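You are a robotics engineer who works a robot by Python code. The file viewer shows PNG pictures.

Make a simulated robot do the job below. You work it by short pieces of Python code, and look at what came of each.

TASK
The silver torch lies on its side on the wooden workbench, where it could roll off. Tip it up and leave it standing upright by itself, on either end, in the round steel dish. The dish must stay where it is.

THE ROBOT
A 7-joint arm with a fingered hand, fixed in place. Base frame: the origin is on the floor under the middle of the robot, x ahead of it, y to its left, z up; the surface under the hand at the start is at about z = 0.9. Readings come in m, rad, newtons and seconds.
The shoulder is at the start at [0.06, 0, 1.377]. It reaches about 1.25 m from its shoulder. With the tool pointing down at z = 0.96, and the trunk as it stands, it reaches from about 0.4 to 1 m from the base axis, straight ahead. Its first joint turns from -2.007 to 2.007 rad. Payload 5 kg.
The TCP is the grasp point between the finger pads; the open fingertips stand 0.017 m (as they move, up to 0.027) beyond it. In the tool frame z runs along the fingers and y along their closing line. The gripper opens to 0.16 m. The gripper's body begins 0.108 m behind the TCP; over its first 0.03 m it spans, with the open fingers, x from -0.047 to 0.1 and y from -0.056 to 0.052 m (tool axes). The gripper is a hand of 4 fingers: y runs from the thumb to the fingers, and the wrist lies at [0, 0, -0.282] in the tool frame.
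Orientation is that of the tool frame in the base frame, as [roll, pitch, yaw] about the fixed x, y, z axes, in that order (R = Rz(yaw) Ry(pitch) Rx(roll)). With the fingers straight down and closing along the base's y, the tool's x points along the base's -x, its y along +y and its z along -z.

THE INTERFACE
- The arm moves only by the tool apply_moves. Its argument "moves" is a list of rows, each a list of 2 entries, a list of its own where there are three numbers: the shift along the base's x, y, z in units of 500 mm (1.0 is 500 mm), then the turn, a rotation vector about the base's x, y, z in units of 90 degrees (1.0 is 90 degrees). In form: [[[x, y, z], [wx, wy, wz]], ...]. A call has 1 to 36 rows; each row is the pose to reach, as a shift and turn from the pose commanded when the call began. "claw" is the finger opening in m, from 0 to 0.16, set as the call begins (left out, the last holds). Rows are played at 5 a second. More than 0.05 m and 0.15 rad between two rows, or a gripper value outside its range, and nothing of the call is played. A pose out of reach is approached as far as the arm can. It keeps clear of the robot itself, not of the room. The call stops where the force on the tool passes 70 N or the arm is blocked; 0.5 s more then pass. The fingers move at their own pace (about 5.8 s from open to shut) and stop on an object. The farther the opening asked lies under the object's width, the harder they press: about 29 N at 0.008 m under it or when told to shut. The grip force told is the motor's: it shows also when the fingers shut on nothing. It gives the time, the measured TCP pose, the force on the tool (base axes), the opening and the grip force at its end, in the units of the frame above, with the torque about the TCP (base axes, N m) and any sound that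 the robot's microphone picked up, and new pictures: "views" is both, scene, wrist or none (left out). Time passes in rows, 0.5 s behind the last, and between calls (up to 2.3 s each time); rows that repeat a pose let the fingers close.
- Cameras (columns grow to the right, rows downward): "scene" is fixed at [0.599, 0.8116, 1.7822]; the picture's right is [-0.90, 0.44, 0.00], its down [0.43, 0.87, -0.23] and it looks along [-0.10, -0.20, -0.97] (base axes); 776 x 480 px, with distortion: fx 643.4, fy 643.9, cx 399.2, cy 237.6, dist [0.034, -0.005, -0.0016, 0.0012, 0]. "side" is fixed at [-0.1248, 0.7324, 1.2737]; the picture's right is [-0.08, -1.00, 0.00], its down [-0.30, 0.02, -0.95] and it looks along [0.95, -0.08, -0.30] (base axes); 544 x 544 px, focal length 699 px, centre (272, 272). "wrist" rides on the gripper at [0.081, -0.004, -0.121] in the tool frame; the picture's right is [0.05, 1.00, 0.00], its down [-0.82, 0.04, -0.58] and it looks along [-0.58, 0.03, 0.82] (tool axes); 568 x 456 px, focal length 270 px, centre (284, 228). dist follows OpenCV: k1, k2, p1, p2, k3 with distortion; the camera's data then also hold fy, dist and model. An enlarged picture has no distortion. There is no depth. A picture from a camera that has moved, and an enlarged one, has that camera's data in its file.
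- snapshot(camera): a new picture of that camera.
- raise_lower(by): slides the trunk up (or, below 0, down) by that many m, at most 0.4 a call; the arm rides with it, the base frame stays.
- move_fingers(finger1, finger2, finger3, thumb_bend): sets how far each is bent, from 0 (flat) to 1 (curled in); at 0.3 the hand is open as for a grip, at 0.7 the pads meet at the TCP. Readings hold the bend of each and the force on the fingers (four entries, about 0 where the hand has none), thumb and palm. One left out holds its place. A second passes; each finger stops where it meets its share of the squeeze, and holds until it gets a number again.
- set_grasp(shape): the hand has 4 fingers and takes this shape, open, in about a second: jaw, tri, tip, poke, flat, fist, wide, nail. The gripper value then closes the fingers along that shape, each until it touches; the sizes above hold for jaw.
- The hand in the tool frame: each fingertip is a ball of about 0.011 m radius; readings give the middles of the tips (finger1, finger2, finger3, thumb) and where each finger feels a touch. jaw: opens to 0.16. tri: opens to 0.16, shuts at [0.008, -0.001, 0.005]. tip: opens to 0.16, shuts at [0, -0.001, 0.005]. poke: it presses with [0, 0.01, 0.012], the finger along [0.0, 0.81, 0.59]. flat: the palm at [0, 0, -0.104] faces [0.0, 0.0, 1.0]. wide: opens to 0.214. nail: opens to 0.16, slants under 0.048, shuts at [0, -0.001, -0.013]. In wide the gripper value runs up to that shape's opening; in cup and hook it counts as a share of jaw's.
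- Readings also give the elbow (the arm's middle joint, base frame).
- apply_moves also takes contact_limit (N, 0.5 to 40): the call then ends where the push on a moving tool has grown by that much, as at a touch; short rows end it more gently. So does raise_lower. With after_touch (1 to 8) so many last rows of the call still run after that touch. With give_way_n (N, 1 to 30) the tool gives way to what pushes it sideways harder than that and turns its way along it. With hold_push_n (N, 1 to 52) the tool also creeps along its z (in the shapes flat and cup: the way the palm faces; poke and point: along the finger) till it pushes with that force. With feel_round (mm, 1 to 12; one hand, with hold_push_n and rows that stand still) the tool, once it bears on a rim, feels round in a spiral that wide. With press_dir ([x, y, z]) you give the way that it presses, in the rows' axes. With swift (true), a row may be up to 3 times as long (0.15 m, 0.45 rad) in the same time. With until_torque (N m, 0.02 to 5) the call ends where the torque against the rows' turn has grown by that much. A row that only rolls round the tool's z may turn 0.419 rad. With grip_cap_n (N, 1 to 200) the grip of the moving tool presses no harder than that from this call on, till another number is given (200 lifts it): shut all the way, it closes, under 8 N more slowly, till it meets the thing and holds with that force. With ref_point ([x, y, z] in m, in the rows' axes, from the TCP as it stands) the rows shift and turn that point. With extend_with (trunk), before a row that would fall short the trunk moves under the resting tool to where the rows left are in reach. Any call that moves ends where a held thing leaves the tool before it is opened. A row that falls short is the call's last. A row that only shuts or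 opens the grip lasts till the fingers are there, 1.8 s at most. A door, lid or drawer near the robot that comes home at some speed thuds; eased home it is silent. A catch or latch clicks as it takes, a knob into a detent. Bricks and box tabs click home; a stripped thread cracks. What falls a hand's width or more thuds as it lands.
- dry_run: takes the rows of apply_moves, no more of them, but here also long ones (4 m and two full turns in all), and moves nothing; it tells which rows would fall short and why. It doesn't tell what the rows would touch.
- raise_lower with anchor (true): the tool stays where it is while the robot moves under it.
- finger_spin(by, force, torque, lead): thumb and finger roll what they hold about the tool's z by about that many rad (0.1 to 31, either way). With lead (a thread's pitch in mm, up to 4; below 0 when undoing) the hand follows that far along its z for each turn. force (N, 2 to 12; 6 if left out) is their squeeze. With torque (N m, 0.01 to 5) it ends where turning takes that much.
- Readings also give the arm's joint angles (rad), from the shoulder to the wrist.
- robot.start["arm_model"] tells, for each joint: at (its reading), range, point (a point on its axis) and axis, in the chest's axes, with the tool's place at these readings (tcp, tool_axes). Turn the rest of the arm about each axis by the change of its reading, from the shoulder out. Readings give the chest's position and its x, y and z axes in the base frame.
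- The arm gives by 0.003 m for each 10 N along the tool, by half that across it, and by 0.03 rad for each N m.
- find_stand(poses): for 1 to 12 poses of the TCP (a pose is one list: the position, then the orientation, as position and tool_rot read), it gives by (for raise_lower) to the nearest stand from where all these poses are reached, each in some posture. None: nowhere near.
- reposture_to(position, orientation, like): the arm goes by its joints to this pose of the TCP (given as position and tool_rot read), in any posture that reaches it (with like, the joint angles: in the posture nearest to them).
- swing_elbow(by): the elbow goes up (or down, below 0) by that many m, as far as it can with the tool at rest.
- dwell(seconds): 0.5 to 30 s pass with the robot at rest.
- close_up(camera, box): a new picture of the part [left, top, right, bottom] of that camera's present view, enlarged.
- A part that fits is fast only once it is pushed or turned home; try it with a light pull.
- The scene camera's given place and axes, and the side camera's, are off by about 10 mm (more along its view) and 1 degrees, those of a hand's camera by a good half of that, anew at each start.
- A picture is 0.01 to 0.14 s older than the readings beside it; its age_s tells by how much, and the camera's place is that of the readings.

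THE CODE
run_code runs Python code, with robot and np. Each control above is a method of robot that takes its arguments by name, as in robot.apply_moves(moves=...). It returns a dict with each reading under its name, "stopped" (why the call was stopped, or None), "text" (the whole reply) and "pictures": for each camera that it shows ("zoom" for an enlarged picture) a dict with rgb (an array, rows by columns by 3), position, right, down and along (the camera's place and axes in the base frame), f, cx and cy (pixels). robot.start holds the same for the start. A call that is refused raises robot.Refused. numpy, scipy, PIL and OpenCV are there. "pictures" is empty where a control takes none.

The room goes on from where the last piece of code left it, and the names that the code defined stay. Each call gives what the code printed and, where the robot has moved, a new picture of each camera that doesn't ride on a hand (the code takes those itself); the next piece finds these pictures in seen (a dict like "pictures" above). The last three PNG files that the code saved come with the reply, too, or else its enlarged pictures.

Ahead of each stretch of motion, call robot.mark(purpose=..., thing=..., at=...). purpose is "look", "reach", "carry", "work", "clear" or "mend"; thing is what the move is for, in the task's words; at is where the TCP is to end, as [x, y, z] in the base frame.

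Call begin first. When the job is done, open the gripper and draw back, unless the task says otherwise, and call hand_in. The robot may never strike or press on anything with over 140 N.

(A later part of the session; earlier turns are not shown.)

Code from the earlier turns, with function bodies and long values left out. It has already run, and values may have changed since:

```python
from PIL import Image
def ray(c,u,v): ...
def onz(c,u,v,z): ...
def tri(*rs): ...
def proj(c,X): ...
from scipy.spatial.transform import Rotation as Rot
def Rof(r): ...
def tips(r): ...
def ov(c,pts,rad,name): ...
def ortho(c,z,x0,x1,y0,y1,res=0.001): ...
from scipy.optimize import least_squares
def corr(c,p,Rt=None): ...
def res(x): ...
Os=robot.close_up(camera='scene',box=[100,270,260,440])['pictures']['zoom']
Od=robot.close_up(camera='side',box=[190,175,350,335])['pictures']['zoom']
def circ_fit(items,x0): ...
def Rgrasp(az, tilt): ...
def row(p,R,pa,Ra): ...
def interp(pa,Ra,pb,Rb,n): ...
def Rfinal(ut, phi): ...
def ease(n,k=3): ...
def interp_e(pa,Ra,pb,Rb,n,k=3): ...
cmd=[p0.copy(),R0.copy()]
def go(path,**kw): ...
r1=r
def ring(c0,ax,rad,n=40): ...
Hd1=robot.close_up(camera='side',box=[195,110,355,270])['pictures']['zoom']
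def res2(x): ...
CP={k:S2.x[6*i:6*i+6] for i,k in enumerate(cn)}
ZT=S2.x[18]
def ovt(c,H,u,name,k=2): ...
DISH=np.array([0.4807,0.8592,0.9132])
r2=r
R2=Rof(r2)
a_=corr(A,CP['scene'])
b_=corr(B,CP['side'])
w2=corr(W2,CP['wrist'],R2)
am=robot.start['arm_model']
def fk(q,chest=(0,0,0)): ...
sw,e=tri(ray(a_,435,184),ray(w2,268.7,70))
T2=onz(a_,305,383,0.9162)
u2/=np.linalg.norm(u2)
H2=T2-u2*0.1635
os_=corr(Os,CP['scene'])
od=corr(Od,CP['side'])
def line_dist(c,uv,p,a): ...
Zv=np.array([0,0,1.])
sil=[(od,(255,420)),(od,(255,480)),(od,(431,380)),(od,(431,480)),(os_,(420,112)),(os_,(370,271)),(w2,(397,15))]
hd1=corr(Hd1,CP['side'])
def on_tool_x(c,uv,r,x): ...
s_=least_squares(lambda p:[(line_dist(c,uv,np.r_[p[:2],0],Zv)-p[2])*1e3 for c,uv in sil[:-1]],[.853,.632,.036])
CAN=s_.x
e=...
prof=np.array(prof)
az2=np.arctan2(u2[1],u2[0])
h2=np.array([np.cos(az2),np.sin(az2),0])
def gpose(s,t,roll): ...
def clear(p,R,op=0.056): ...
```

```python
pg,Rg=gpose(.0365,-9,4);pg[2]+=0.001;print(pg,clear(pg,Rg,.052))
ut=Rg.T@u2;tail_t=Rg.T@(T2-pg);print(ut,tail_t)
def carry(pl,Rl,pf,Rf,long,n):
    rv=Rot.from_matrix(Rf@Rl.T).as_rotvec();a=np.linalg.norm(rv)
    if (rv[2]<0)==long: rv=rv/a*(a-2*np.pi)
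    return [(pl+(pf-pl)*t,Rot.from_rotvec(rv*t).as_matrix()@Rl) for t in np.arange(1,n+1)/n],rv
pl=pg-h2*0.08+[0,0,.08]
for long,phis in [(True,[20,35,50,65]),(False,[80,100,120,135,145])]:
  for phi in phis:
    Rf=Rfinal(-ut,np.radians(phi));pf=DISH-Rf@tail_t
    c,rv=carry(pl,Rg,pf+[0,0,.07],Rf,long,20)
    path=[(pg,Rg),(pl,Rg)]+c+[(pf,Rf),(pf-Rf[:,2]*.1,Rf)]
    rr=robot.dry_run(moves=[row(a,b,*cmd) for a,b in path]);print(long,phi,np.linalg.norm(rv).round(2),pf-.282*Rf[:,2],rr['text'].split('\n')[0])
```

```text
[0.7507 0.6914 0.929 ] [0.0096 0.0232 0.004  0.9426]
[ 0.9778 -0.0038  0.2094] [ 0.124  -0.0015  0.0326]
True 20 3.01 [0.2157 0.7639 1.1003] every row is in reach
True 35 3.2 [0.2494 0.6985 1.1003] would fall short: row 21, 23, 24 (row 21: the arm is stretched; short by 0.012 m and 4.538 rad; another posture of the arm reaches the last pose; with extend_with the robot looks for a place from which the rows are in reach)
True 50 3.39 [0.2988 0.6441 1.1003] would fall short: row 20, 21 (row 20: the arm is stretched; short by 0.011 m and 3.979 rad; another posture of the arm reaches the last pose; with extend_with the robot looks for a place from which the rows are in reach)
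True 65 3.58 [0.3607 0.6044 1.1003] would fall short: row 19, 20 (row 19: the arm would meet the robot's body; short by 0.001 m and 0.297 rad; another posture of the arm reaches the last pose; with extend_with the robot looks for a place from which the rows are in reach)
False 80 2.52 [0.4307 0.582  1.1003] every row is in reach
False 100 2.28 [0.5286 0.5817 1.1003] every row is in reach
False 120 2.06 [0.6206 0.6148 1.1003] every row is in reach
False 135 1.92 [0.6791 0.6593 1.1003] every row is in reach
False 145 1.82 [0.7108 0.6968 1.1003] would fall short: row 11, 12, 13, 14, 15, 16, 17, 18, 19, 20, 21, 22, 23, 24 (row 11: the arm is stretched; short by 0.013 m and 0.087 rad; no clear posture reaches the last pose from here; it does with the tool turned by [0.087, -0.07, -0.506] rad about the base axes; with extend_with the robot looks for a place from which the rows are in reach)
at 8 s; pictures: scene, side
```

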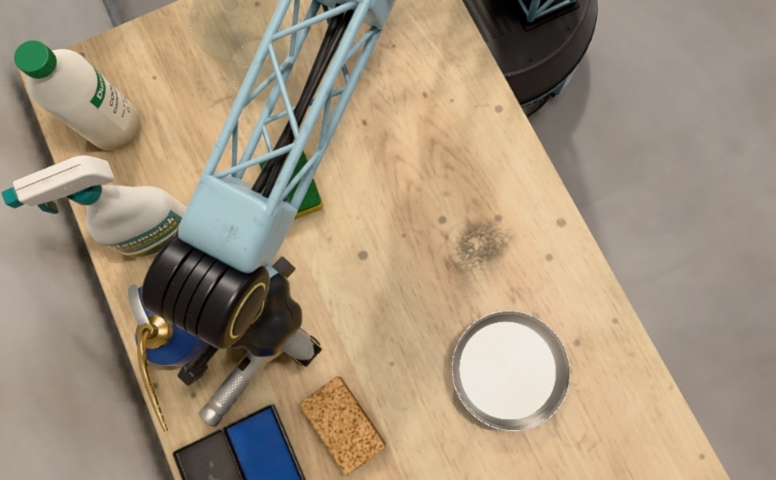

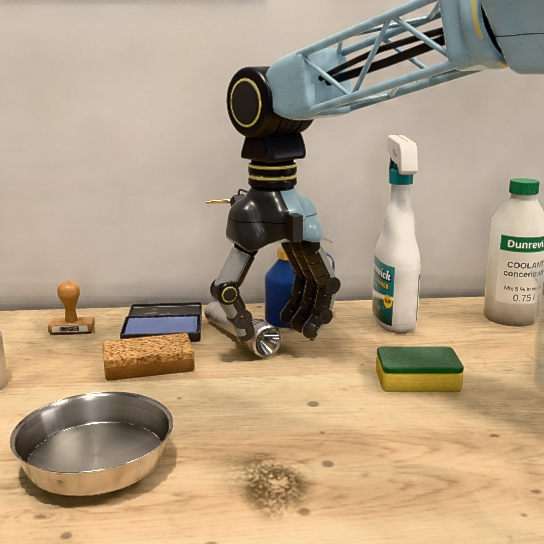

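```python
CH=np.array(r2['chest position']);rng=np.array(am['range'])
def ik_path(q,path):
    q=np.array(q,float);out=[]
    for p,R in path:
        for _ in range(30):
            pp,RR,P,Ax=fk(q,CH);e=np.r_[p-pp,Rot.from_matrix(R@RR.T).as_rotvec()]
            J=np.r_[np.cross(Ax,pp-P).T,Ax.T];dq=J.T@np.linalg.solve(J@J.T+1e-4*np.eye(6),e)
            q=np.clip(q+dq*min(1,.1/max(1e-9,abs(dq).max())),rng[:,0],rng[:,1])
        out.append((q.copy(),P[3],P[5],np.linalg.norm(e)))
    return out
for phi in [95,110,125]:
    Rf=Rfinal(-ut,np.radians(phi));pf=DISH-Rf@tail_t
    c,rv=carry(pl,Rg,pf+[0,0,.06],Rf,False,16);print(phi,rv)
    o=ik_path(r2['joint angles'],[(pg,Rg),(pl,Rg)]+c+[(pf,Rf)])
    for (q,el,wr,e) in o[::3]: print(q.round(2),el.round(2),wr.round(2),round(e,4))
```

```text
95 [ 0.9132  1.491  -1.5574]
[-0.96  1.35 -0.53  0.59  0.43  1.14  1.81] [0.36 0.39 1.3 ] [0.7  0.69 1.21] 0.0
[-1.05  1.06 -0.49  0.99  0.55  1.13  1.89] [0.3  0.38 1.44] [0.66 0.65 1.3 ] 0.0
[-0.97  1.05 -0.38  0.98  0.77  1.2   2.09] [0.33 0.36 1.44] [0.68 0.63 1.3 ] 0.0
[-0.91  1.   -0.26  1.1   1.02  1.13  2.23] [0.34 0.34 1.46] [0.67 0.6  1.27] 0.0
[-0.86  0.95 -0.12  1.29  1.33  1.    2.27] [0.35 0.32 1.48] [0.64 0.58 1.23] 0.0
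[-0.81  0.92  0.05  1.49  1.76  0.87  2.17] [0.35 0.31 1.5 ] [0.57 0.57 1.19] 0.0
[-0.81  1.    0.15  1.57  2.16  0.89  1.97] [0.36 0.33 1.46] [0.5  0.58 1.1 ] 0.0
110 [ 0.6863  1.5425 -1.3662]
[-0.96  1.35 -0.53  0.59  0.43  1.14  1.81] [0.36 0.39 1.3 ] [0.7  0.69 1.21] 0.0
[-1.04  1.08 -0.49  0.95  0.54  1.17  1.88] [0.31 0.38 1.43] [0.66 0.66 1.3 ] 0.0
[-0.95  1.1  -0.38  0.86  0.73  1.31  2.1 ] [0.34 0.37 1.42] [0.69 0.65 1.3 ] 0.0
[-0.89  1.09 -0.27  0.91  0.94  1.31  2.27] [0.36 0.35 1.42] [0.7  0.63 1.28] 0.0
[-0.85  1.05 -0.15  1.07  1.18  1.22  2.37] [0.36 0.34 1.44] [0.68 0.61 1.24] 0.0
[-0.81  1.01 -0.    1.27  1.49  1.09  2.37] [0.37 0.32 1.46] [0.63 0.6  1.19] 0.0
[-0.79  1.08  0.11  1.37  1.77  1.02  2.24] [0.38 0.33 1.43] [0.58 0.59 1.1 ] 0.0
125 [ 0.465   1.5712 -1.1696]
[-0.96  1.35 -0.53  0.59  0.43  1.14  1.81] [0.36 0.39 1.3 ] [0.7  0.69 1.21] 0.0
[-1.04  1.1  -0.49  0.91  0.52  1.21  1.87] [0.31 0.39 1.42] [0.66 0.67 1.3 ] 0.0
[-0.94  1.16 -0.39  0.73  0.69  1.43  2.1 ] [0.35 0.37 1.39] [0.7  0.67 1.3 ] 0.0
[-0.87  1.2  -0.27  0.67  0.88  1.5   2.32] [0.38 0.36 1.37] [0.72 0.66 1.28] 0.0
[-0.84  1.18 -0.16  0.79  1.07  1.45  2.46] [0.39 0.35 1.38] [0.71 0.65 1.24] 0.0
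[-0.81  1.14 -0.03  0.98  1.3   1.33  2.52] [0.39 0.34 1.4 ] [0.68 0.63 1.19] 0.0
[-0.79  1.2   0.07  1.09  1.49  1.24  2.46] [0.4  0.34 1.37] [0.64 0.63 1.1 ] 0.0
at 8 s; pictures: none, as the robot has not moved
```

```python
cmd[:]=[np.array(r2['position']),R2]
lat=np.array([-h2[1],h2[0],0]);d=pg-cmd[0];print(d@h2,d@lat,d[2])
path=[]
for t,(p,R) in zip(ease(7,2),interp_e(cmd[0],cmd[1],pg,Rg,7,2)):
    path.append((cmd[0]+h2*(d@h2)*t+lat*(d@lat)*(1-(1-t)**3)+Zv*d[2]*t**1.5,R))
robot.mark(purpose='reach',thing='silver torch',at=[float(v) for v in pg])
r=go(path,contact_limit=6,views='wrist')
ovt(corr(r['pictures']['wrist'],CP['wrist'],Rof(r)),H2,u2,'z0.png')
Image.fromarray(robot.close_up(camera='side',box=[190,240,340,390])['pictures']['zoom']['rgb']).save('z1.png')
print((pg-r['position'])@Rof(r),Rot.from_matrix(Rg@Rof(r).T).as_rotvec())
```

```text
0.031747454244411326 0.009245963306399594 -0.01585285421412408
time_s: 9.6
position: [0.7497, 0.6907, 0.9273]
tool_rot: [3.076, -0.154, 0.466]
ft_force: [0.7, 0.4, 0.4]
torque: [0.01, 0.0, 0.02]
gripper_width: 0.0559
grasp_force: 0.0
shape: jaw
bend: [0.56, 0.56, 0.56, 0.56]
finger forces: [0.0, 0.0, 0.1, 0.1, 0.1, 0.1]
fingertips: [[0.0293, 0.0377, 0.0059], [-0.0001, 0.0377, 0.0063], [-0.0302, 0.0382, 0.0063], [-0.0006, -0.0402, 0.004]]
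joint angles: [-0.965, 1.34, -0.527, 0.609, 0.431, 1.134, 1.806]
elbow: [0.3619, 0.394, 1.3079]
joints allow a turn about the tool's z of: [1.222, -5.061]
trunk travel left (down, up): [-0.582, 0.408]
chest position: [-0.0001, 0.0003, 1.2281]
chest axes: [[1.0, 0.0, -0.0002], [0.0, 1.0, -0.0005], [0.0002, 0.0005, 1.0]]
[ 0.0014 -0.0001 -0.0016] [-0.0033 -0.0047 -0.0008]
at 10 s; pictures: scene, side, z0.png, z1.png
```

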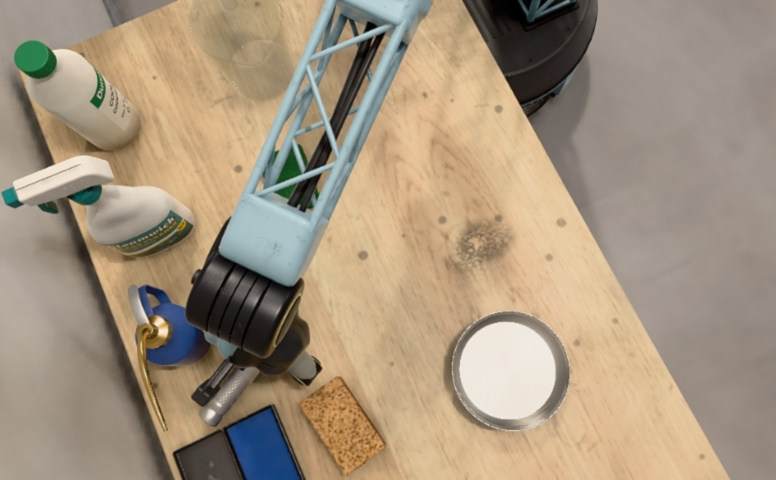

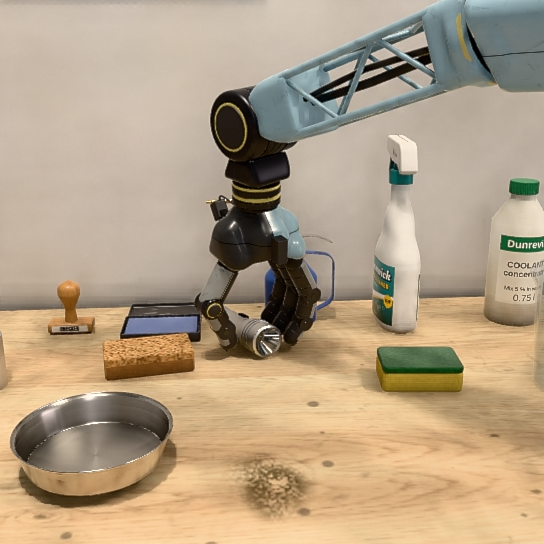

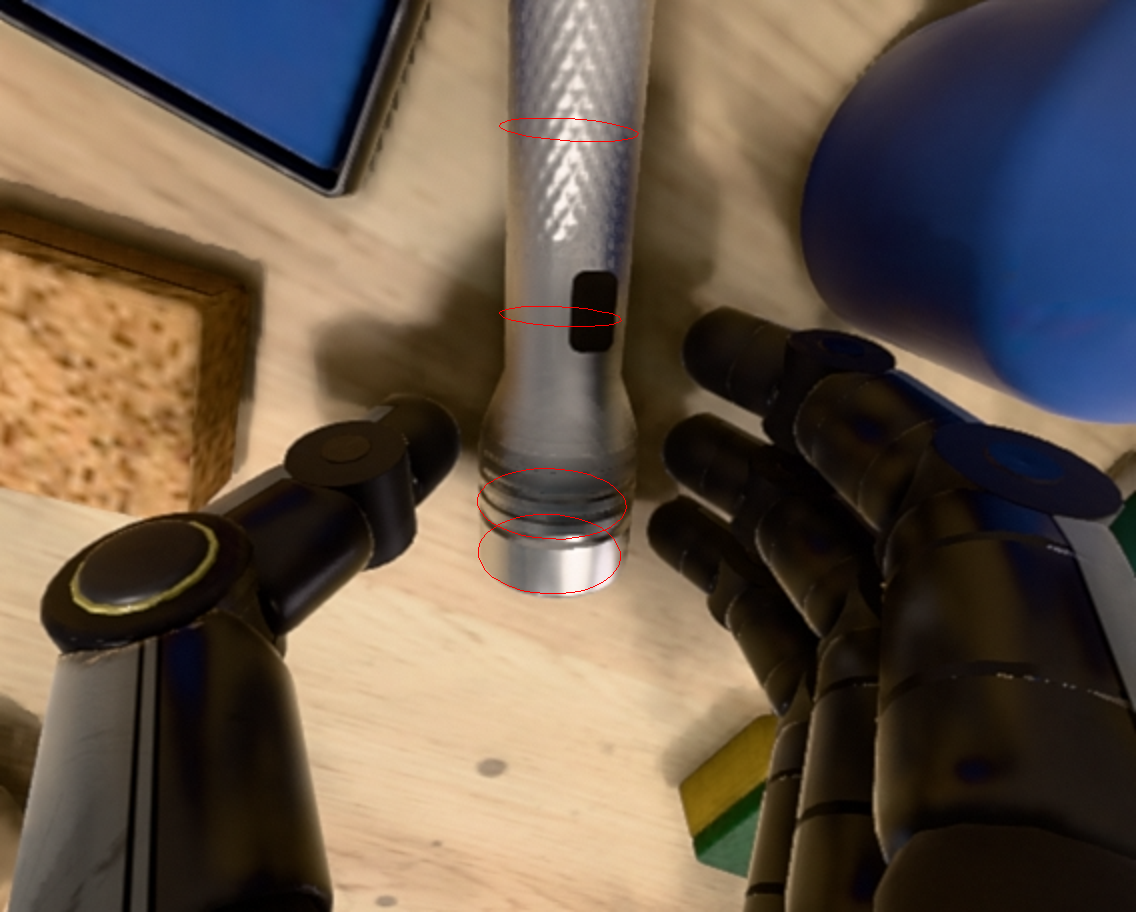

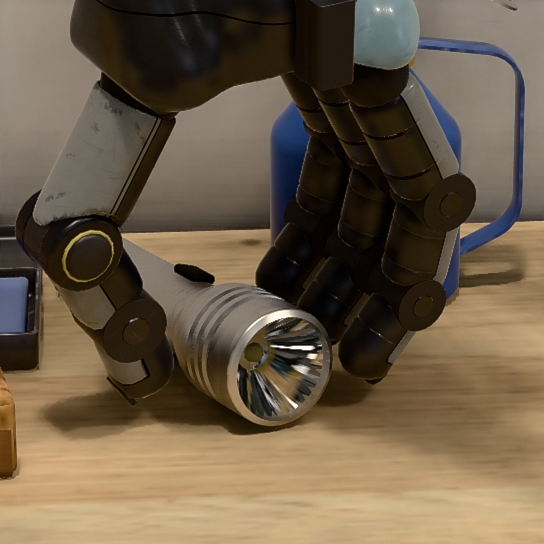

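```python
r=go([(cmd[0],cmd[1])]*2,claw=0.02,grip_cap_n=22,views='wrist')
ovt(corr(r['pictures']['wrist'],CP['wrist'],Rof(r)),H2,u2,'z0.png')
Image.fromarray(robot.close_up(camera='side',box=[190,240,340,390])['pictures']['zoom']['rgb']).save('z1.png')
```

```text
time_s: 11.1
position: [0.7494, 0.6907, 0.9271]
tool_rot: [3.076, -0.156, 0.466]
ft_force: [0.3, 0.0, -0.3]
mean force: [0.14, 0.31, 0.15]
torque: [-0.02, -0.02, 0.01]
gripper_width: 0.0383
grasp_force: 21.5
shape: jaw
bend: [0.64, 0.6, 0.61, 0.6]
finger forces: [2.5, 8.5, 7.6, 0.0, 18.7, 0.1]
fingertips: [[0.0297, 0.0224, 0.0053], [-0.0001, 0.0316, 0.0061], [-0.0303, 0.0296, 0.0062], [0.0, -0.0301, 0.0027]]
touch: [[0.0302, 0.0142, 0.0065], [-0.0008, 0.0231, 0.0077], [-0.0301, 0.0224, 0.0027], [-0.0001, -0.0214, 0.0039]]
joint angles: [-0.967, 1.339, -0.527, 0.613, 0.431, 1.129, 1.806]
elbow: [0.3564, 0.3939, 1.3065]
joints allow a turn about the tool's z of: [1.222, -5.061]
trunk travel left (down, up): [-0.582, 0.408]
chest position: [-0.0002, 0.0002, 1.2281]
chest axes: [[1.0, 0.0, -0.0001], [0.0, 1.0, -0.0004], [0.0001, 0.0004, 1.0]]
at 11 s; pictures: scene, side, z0.png, z1.png
```

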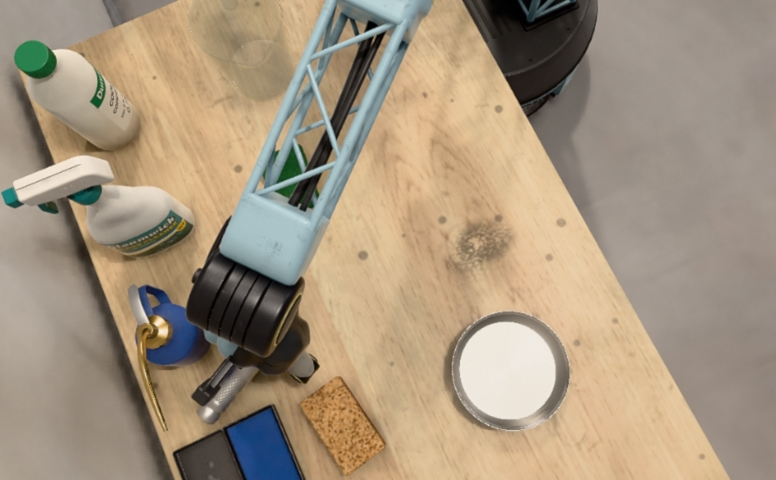

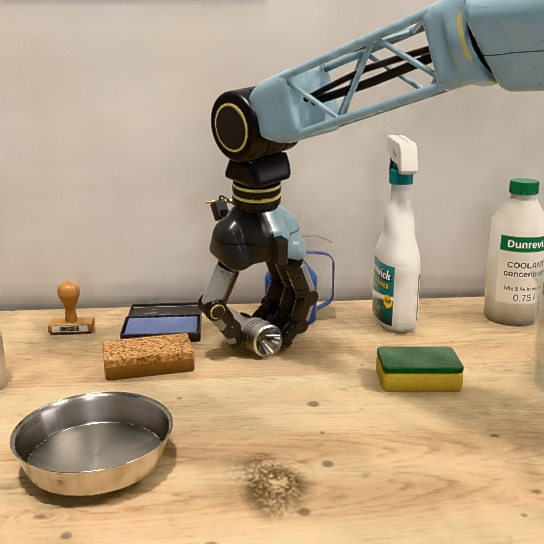

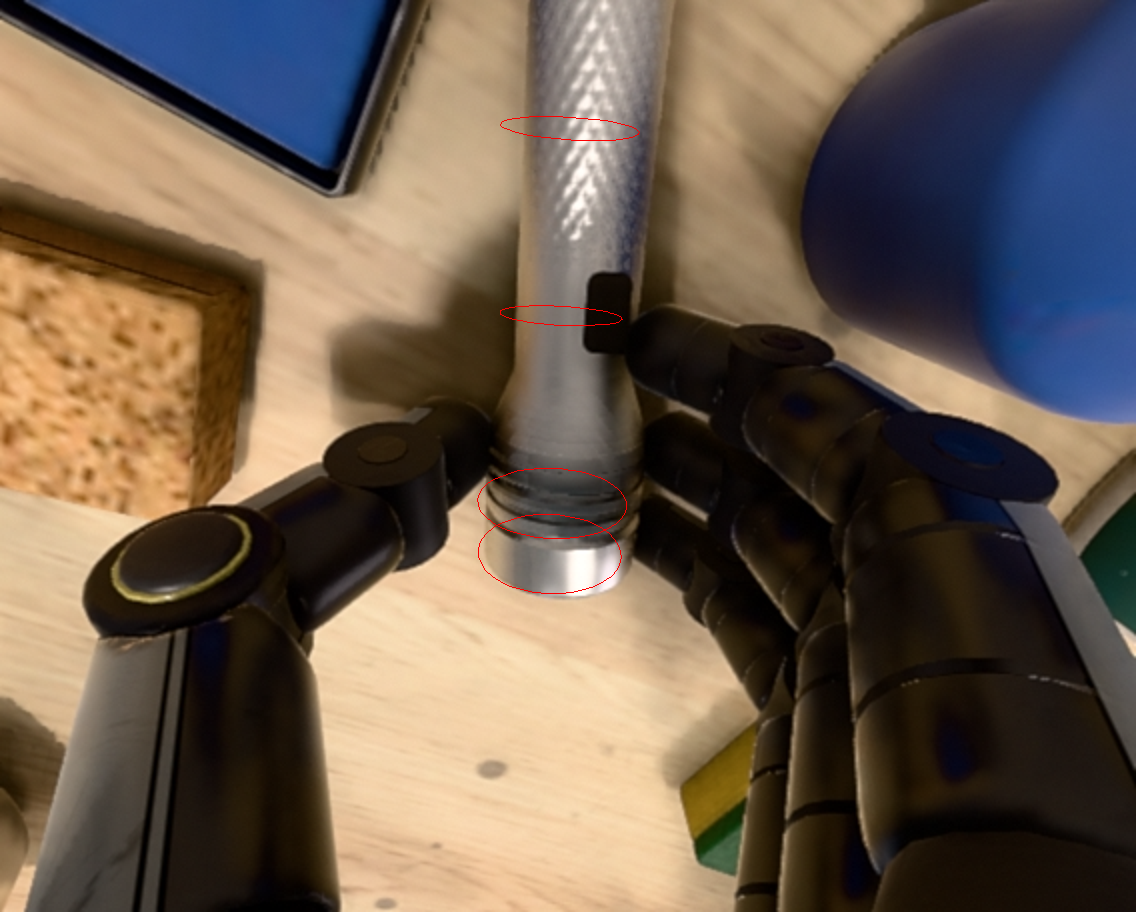

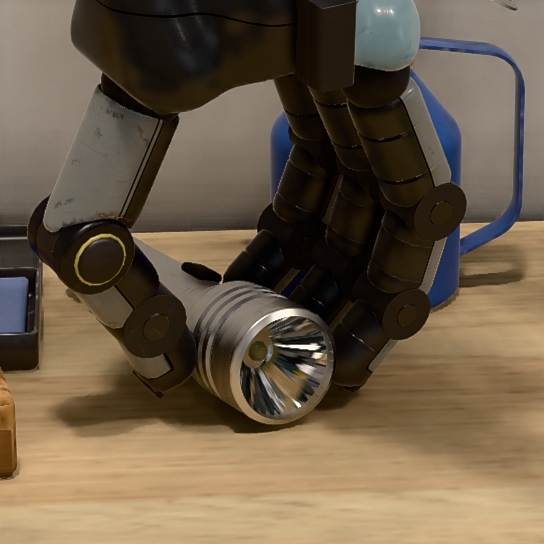

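```python
r3=r;R3=Rof(r3);p3=np.array(r3['position']);w3=corr(r3['pictures']['wrist'],CP['wrist'],R3)
Pa=onz(w3,280,277,0.925);Pb=onz(w3,301,1,0.9178);u3=(Pb-Pa)/np.linalg.norm(Pb-Pa);H3=Pa-u3*.001;T3=H3+u3*.1635
ut=R3.T@u3;tail_t=R3.T@(T3-p3);print(H3,u3,ut,tail_t)
PHI=np.radians(112)
Rf=Rfinal(-ut,PHI);pf=DISH-Rf@tail_t;phov=pf+[0,0,.055]
n=27;ts=ease(n,3)
C=[cmd[0],cmd[0]-h2*.06+[0,0,.17],phov+[.07,-.07,.04],phov]
rv=Rot.from_matrix(Rf@cmd[1].T).as_rotvec()
tr=np.r_[np.zeros(4),ease(n-4,4)]
path=[((1-t)**3*C[0]+3*t*(1-t)**2*C[1]+3*t*t*(1-t)*C[2]+t**3*C[3],Rot.from_rotvec(rv*a).as_matrix()@cmd[1]) for t,a in zip(ts,tr)]
prev=cmd
for p,R in path:
    tl=p+R@tail_t;cam=p+R@[.105,0,-.125]
    print(p.round(3),'tail',tl.round(3),'can',round(np.linalg.norm(tl[:2]-CAN[:2])-.054,3),'cam',cam.round(3),'wr',(p-.282*R[:,2]).round(2),round(np.linalg.norm(p-prev[0]),3),round(Rot.from_matrix(R@prev[1].T).magnitude(),3));prev=(p,R)
print(robot.dry_run(moves=[row(a,b,*cmd) for a,b in path+[(pf,Rf)]])['text'])
```

```text
[0.7181 0.6728 0.9251] [ 0.9045  0.423  -0.0538] [0.9777 0.0148 0.2097] [0.124  0.0045 0.0308]
[0.748 0.69  0.936] tail [0.865 0.742 0.925] can 0.057 cam [0.82  0.736 1.075] wr [0.7  0.69 1.21] 0.007 0.0
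[0.744 0.689 0.949] tail [0.86  0.74  0.938] can 0.055 cam [0.815 0.735 1.088] wr [0.7  0.69 1.23] 0.014 0.0
[0.736 0.688 0.967] tail [0.853 0.739 0.957] can 0.054 cam [0.807 0.734 1.107] wr [0.69 0.69 1.25] 0.02 0.0
[0.728 0.688 0.985] tail [0.844 0.739 0.974] can 0.054 cam [0.799 0.734 1.124] wr [0.68 0.69 1.26] 0.019 0.0
[0.719 0.689 1.001] tail [0.836 0.739 0.988] can 0.055 cam [0.793 0.733 1.139] wr [0.68 0.69 1.28] 0.018 0.027
[0.709 0.692 1.016] tail [0.827 0.737 0.999] can 0.056 cam [0.79  0.73  1.152] wr [0.68 0.68 1.3 ] 0.018 0.053
[0.699 0.695 1.029] tail [0.818 0.735 1.007] can 0.056 cam [0.79  0.726 1.161] wr [0.68 0.68 1.31] 0.017 0.08
[0.688 0.7   1.042] tail [0.808 0.733 1.012] can 0.058 cam [0.791 0.72  1.167] wr [0.69 0.68 1.32] 0.017 0.107
[0.677 0.705 1.053] tail [0.796 0.731 1.015] can 0.062 cam [0.79  0.714 1.171] wr [0.7  0.67 1.33] 0.017 0.107
[0.666 0.711 1.064] tail [0.783 0.731 1.017] can 0.069 cam [0.787 0.708 1.172] wr [0.71 0.67 1.34] 0.017 0.107
[0.654 0.718 1.073] tail [0.768 0.732 1.018] can 0.079 cam [0.783 0.704 1.172] wr [0.71 0.66 1.34] 0.016 0.107
[0.642 0.725 1.081] tail [0.753 0.734 1.018] can 0.091 cam [0.777 0.699 1.169] wr [0.72 0.66 1.34] 0.016 0.107
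[0.63  0.733 1.088] tail [0.736 0.737 1.017] can 0.105 cam [0.769 0.695 1.164] wr [0.72 0.65 1.34] 0.016 0.107
[0.618 0.742 1.094] tail [0.718 0.741 1.015] can 0.122 cam [0.759 0.692 1.158] wr [0.72 0.64 1.34] 0.016 0.107
[0.605 0.751 1.099] tail [0.699 0.747 1.012] can 0.14 cam [0.748 0.69  1.151] wr [0.72 0.64 1.33] 0.016 0.107
[0.593 0.76  1.103] tail [0.679 0.753 1.009] can 0.16 cam [0.735 0.689 1.142] wr [0.72 0.63 1.32] 0.016 0.107
[0.581 0.77  1.107] tail [0.659 0.761 1.006] can 0.181 cam [0.72  0.688 1.131] wr [0.71 0.63 1.31] 0.016 0.107
[0.569 0.78  1.109] tail [0.638 0.769 1.002] can 0.203 cam [0.703 0.688 1.12 ] wr [0.71 0.62 1.3 ] 0.016 0.107
[0.557 0.79  1.11 ] tail [0.617 0.778 0.998] can 0.225 cam [0.685 0.689 1.108] wr [0.7  0.61 1.28] 0.016 0.107
[0.545 0.8   1.111] tail [0.596 0.788 0.994] can 0.249 cam [0.666 0.691 1.096] wr [0.69 0.61 1.26] 0.015 0.107
[0.534 0.81  1.11 ] tail [0.575 0.799 0.99 ] can 0.272 cam [0.646 0.694 1.082] wr [0.67 0.61 1.25] 0.015 0.107
[0.523 0.82  1.109] tail [0.554 0.811 0.985] can 0.296 cam [0.624 0.698 1.069] wr [0.66 0.6  1.23] 0.015 0.107
[0.513 0.829 1.107] tail [0.534 0.823 0.981] can 0.32 cam [0.602 0.703 1.055] wr [0.64 0.6  1.21] 0.014 0.107
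[0.503 0.839 1.104] tail [0.514 0.835 0.977] can 0.344 cam [0.579 0.709 1.042] wr [0.62 0.6  1.19] 0.014 0.107
[0.493 0.848 1.1  ] tail [0.497 0.847 0.973] can 0.364 cam [0.56  0.716 1.031] wr [0.61 0.6  1.17] 0.014 0.08
[0.488 0.854 1.098] tail [0.486 0.855 0.97 ] can 0.378 cam [0.547 0.721 1.023] wr [0.59 0.6  1.16] 0.009 0.053
[0.485 0.856 1.096] tail [0.481 0.859 0.968] can 0.384 cam [0.54  0.723 1.019] wr [0.59 0.6  1.16] 0.004 0.027
every row is in reach
fingertips at the last pose, as now bent (base frame): [[0.464, 0.846, 1.01], [0.454, 0.85, 1.039], [0.452, 0.856, 1.068], [0.511, 0.87, 1.041]]
at 11 s; pictures: scene, side
```

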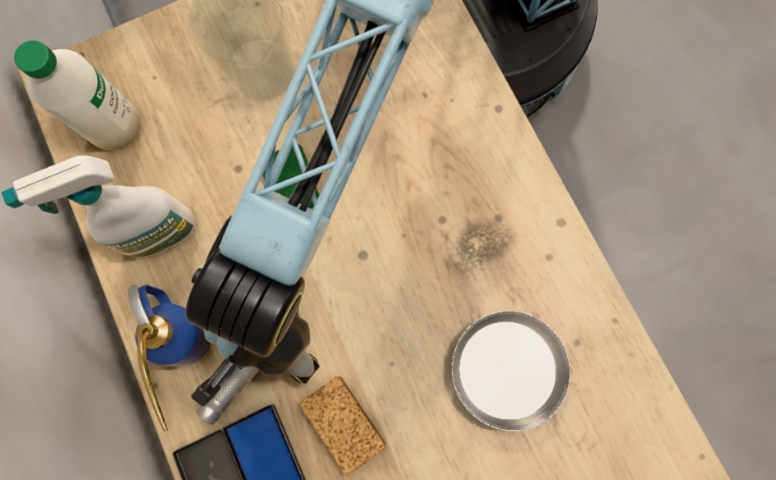

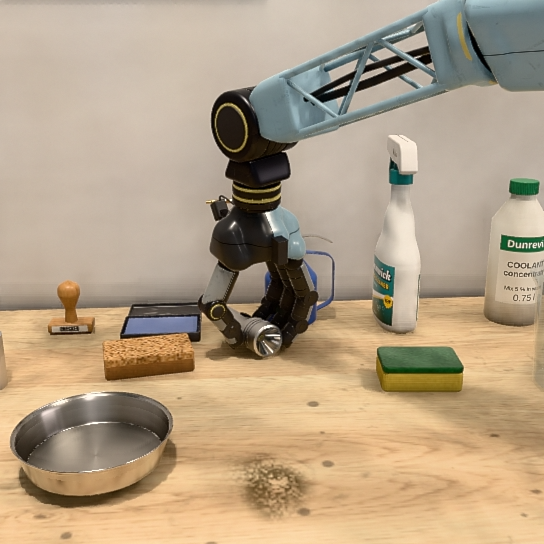

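```python
robot.mark(purpose='carry',thing='silver torch',at=[float(v) for v in pf])
r=go(path,views='wrist');r4=r;R4=Rof(r);p4=np.array(r['position'])
u4=R4@ut;H4=p4+R4@tail_t-u4*.1635
w4=corr(r['pictures']['wrist'],CP['wrist'],R4)
d4=corr(robot.close_up(camera='side',box=[0,250,210,460])['pictures']['zoom'],CP['side'])
s4=corr(robot.close_up(camera='scene',box=[450,320,610,440])['pictures']['zoom'],CP['scene'])
L=.1635
ovt(w4,H4,u4,'z0.png');ovt(d4,H4,u4,'z1.png');ovt(s4,H4,u4,'z2.png')
```

```text
time_s: 16.9
position: [0.4843, 0.8574, 1.096]
tool_rot: [-3.058, 1.357, -1.107]
ft_force: [0.2, -0.5, -1.3]
torque: [-0.08, -0.06, 0.03]
gripper_width: 0.031
grasp_force: 21.9
shape: jaw
bend: [0.69, 0.62, 0.62, 0.62]
finger forces: [0.1, 9.4, 9.5, 0.0, 16.6, 0.1]
fingertips: [[0.0309, 0.016, 0.0026], [0.0001, 0.0275, 0.0063], [-0.0304, 0.0259, 0.0056], [-0.0001, -0.0256, 0.0023]]
touch: [-, [-0.0032, 0.0215, 0.0077], [-0.0271, 0.0187, 0.0051], [-0.0043, -0.0172, 0.0051]]
joint angles: [-0.782, 1.014, 0.115, 1.358, 1.695, 1.028, 2.318]
elbow: [0.372, 0.3205, 1.4562]
joints allow a turn about the tool's z of: [0.698, -5.411]
trunk travel left (down, up): [-0.582, 0.408]
chest position: [0.001, 0.0002, 1.2271]
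chest axes: [[1.0, 0.0, -0.0002], [0.0, 1.0, -0.0004], [0.0002, 0.0004, 1.0]]
at 17 s; pictures: scene, side, z0.png, z1.png, z2.png
```

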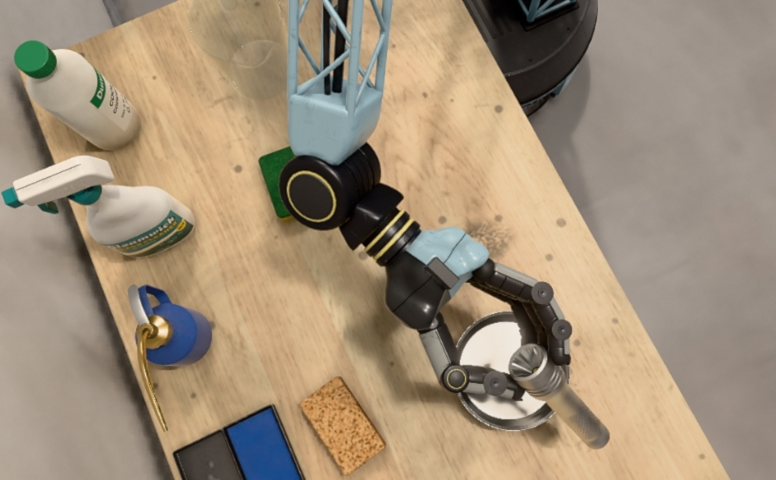

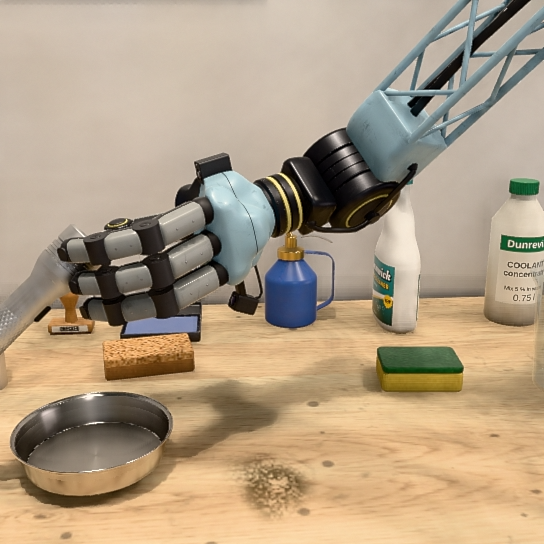

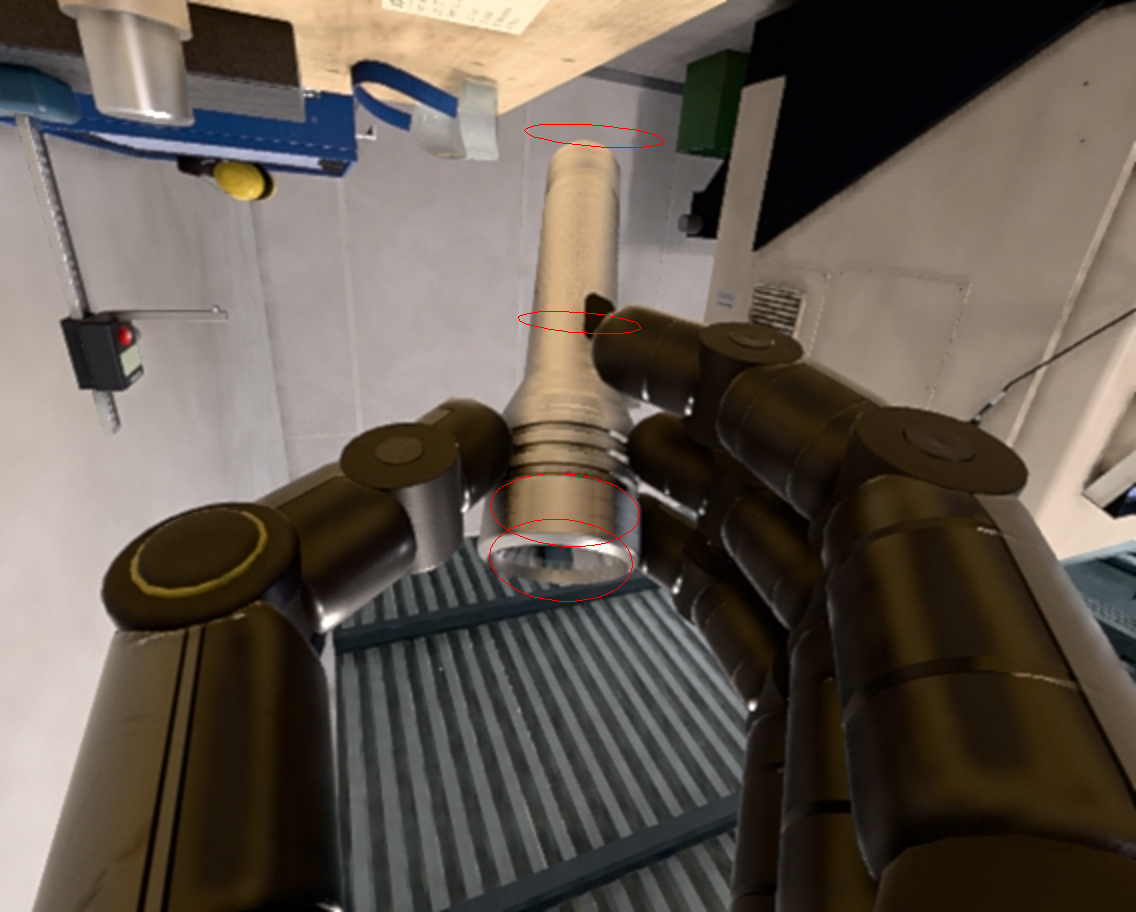

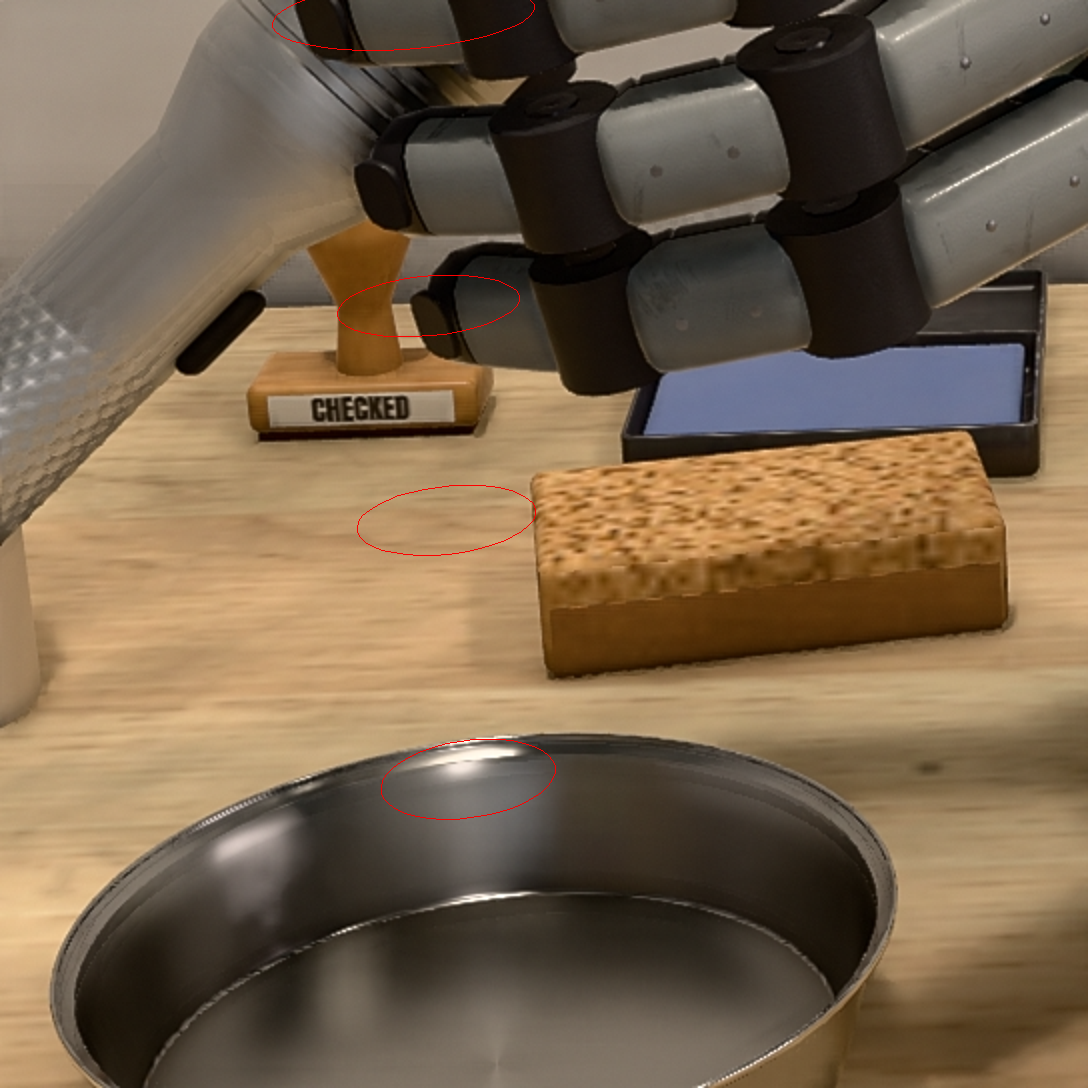

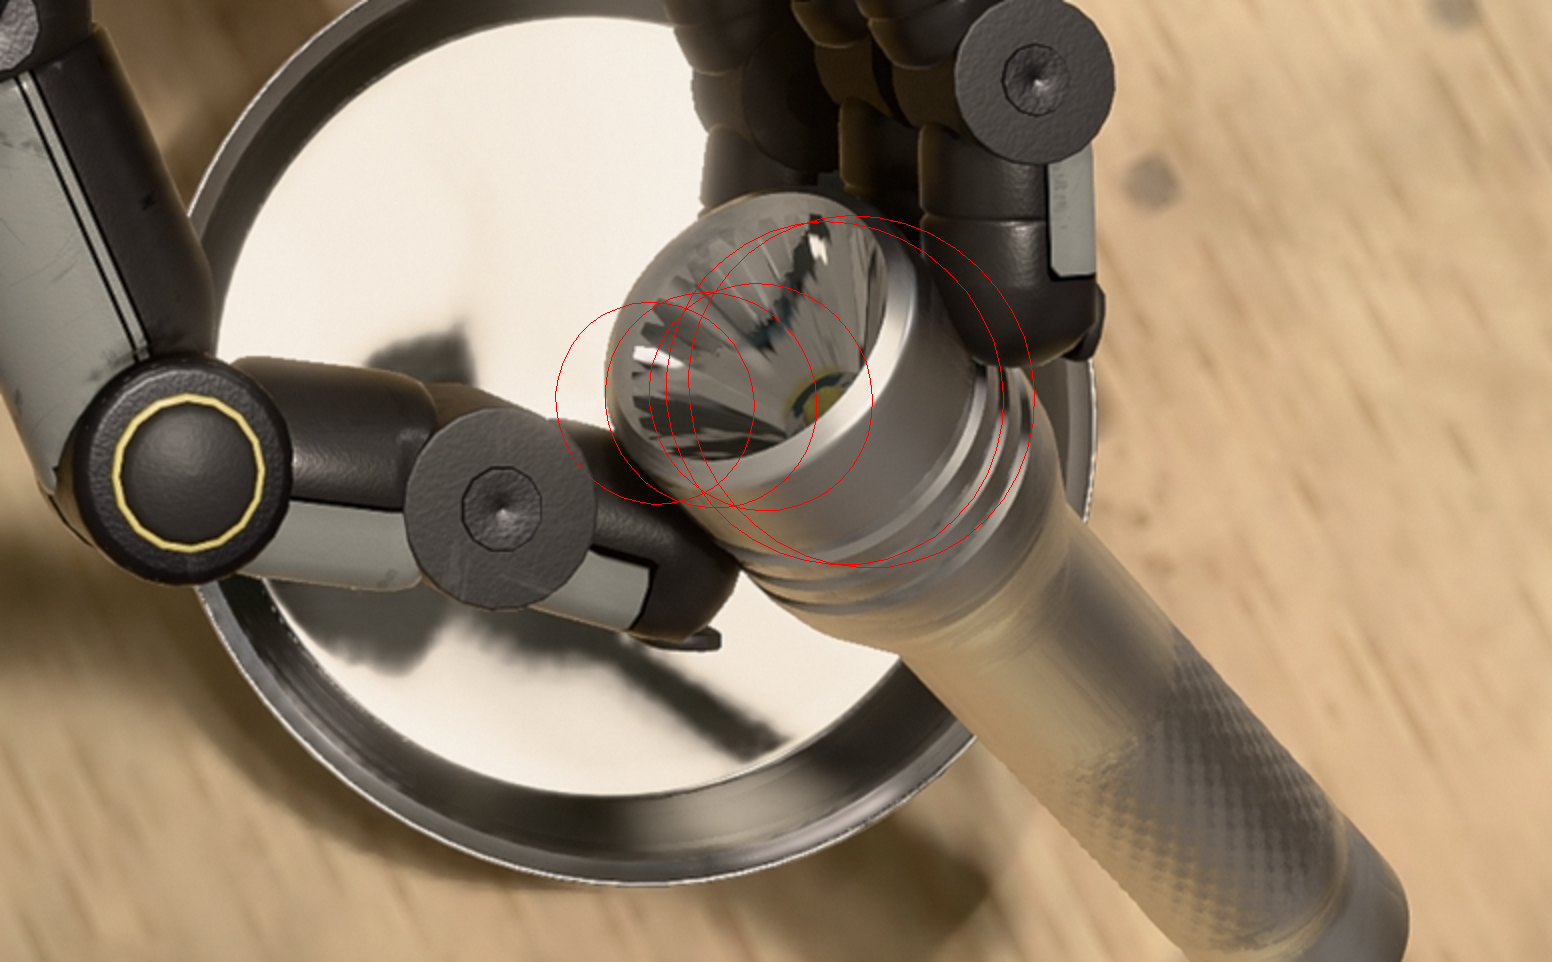

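```python
w4=corr(robot.close_up(camera='wrist',box=[160,55,410,305])['pictures']['zoom'],CP['wrist'],R4)
d4=corr(robot.close_up(camera='side',box=[0,210,150,360])['pictures']['zoom'],CP['side'])
s4=corr(robot.close_up(camera='scene',box=[480,335,640,455])['pictures']['zoom'],CP['scene'])
for i,c in enumerate([w4,d4,s4]):
    im=Image.fromarray(c['rgb']);im.resize((im.width*2,im.height*2),Image.BICUBIC).save(f'z{i}.png')
```

```text
at 17 s; pictures: z0.png, z1.png, z2.png
```

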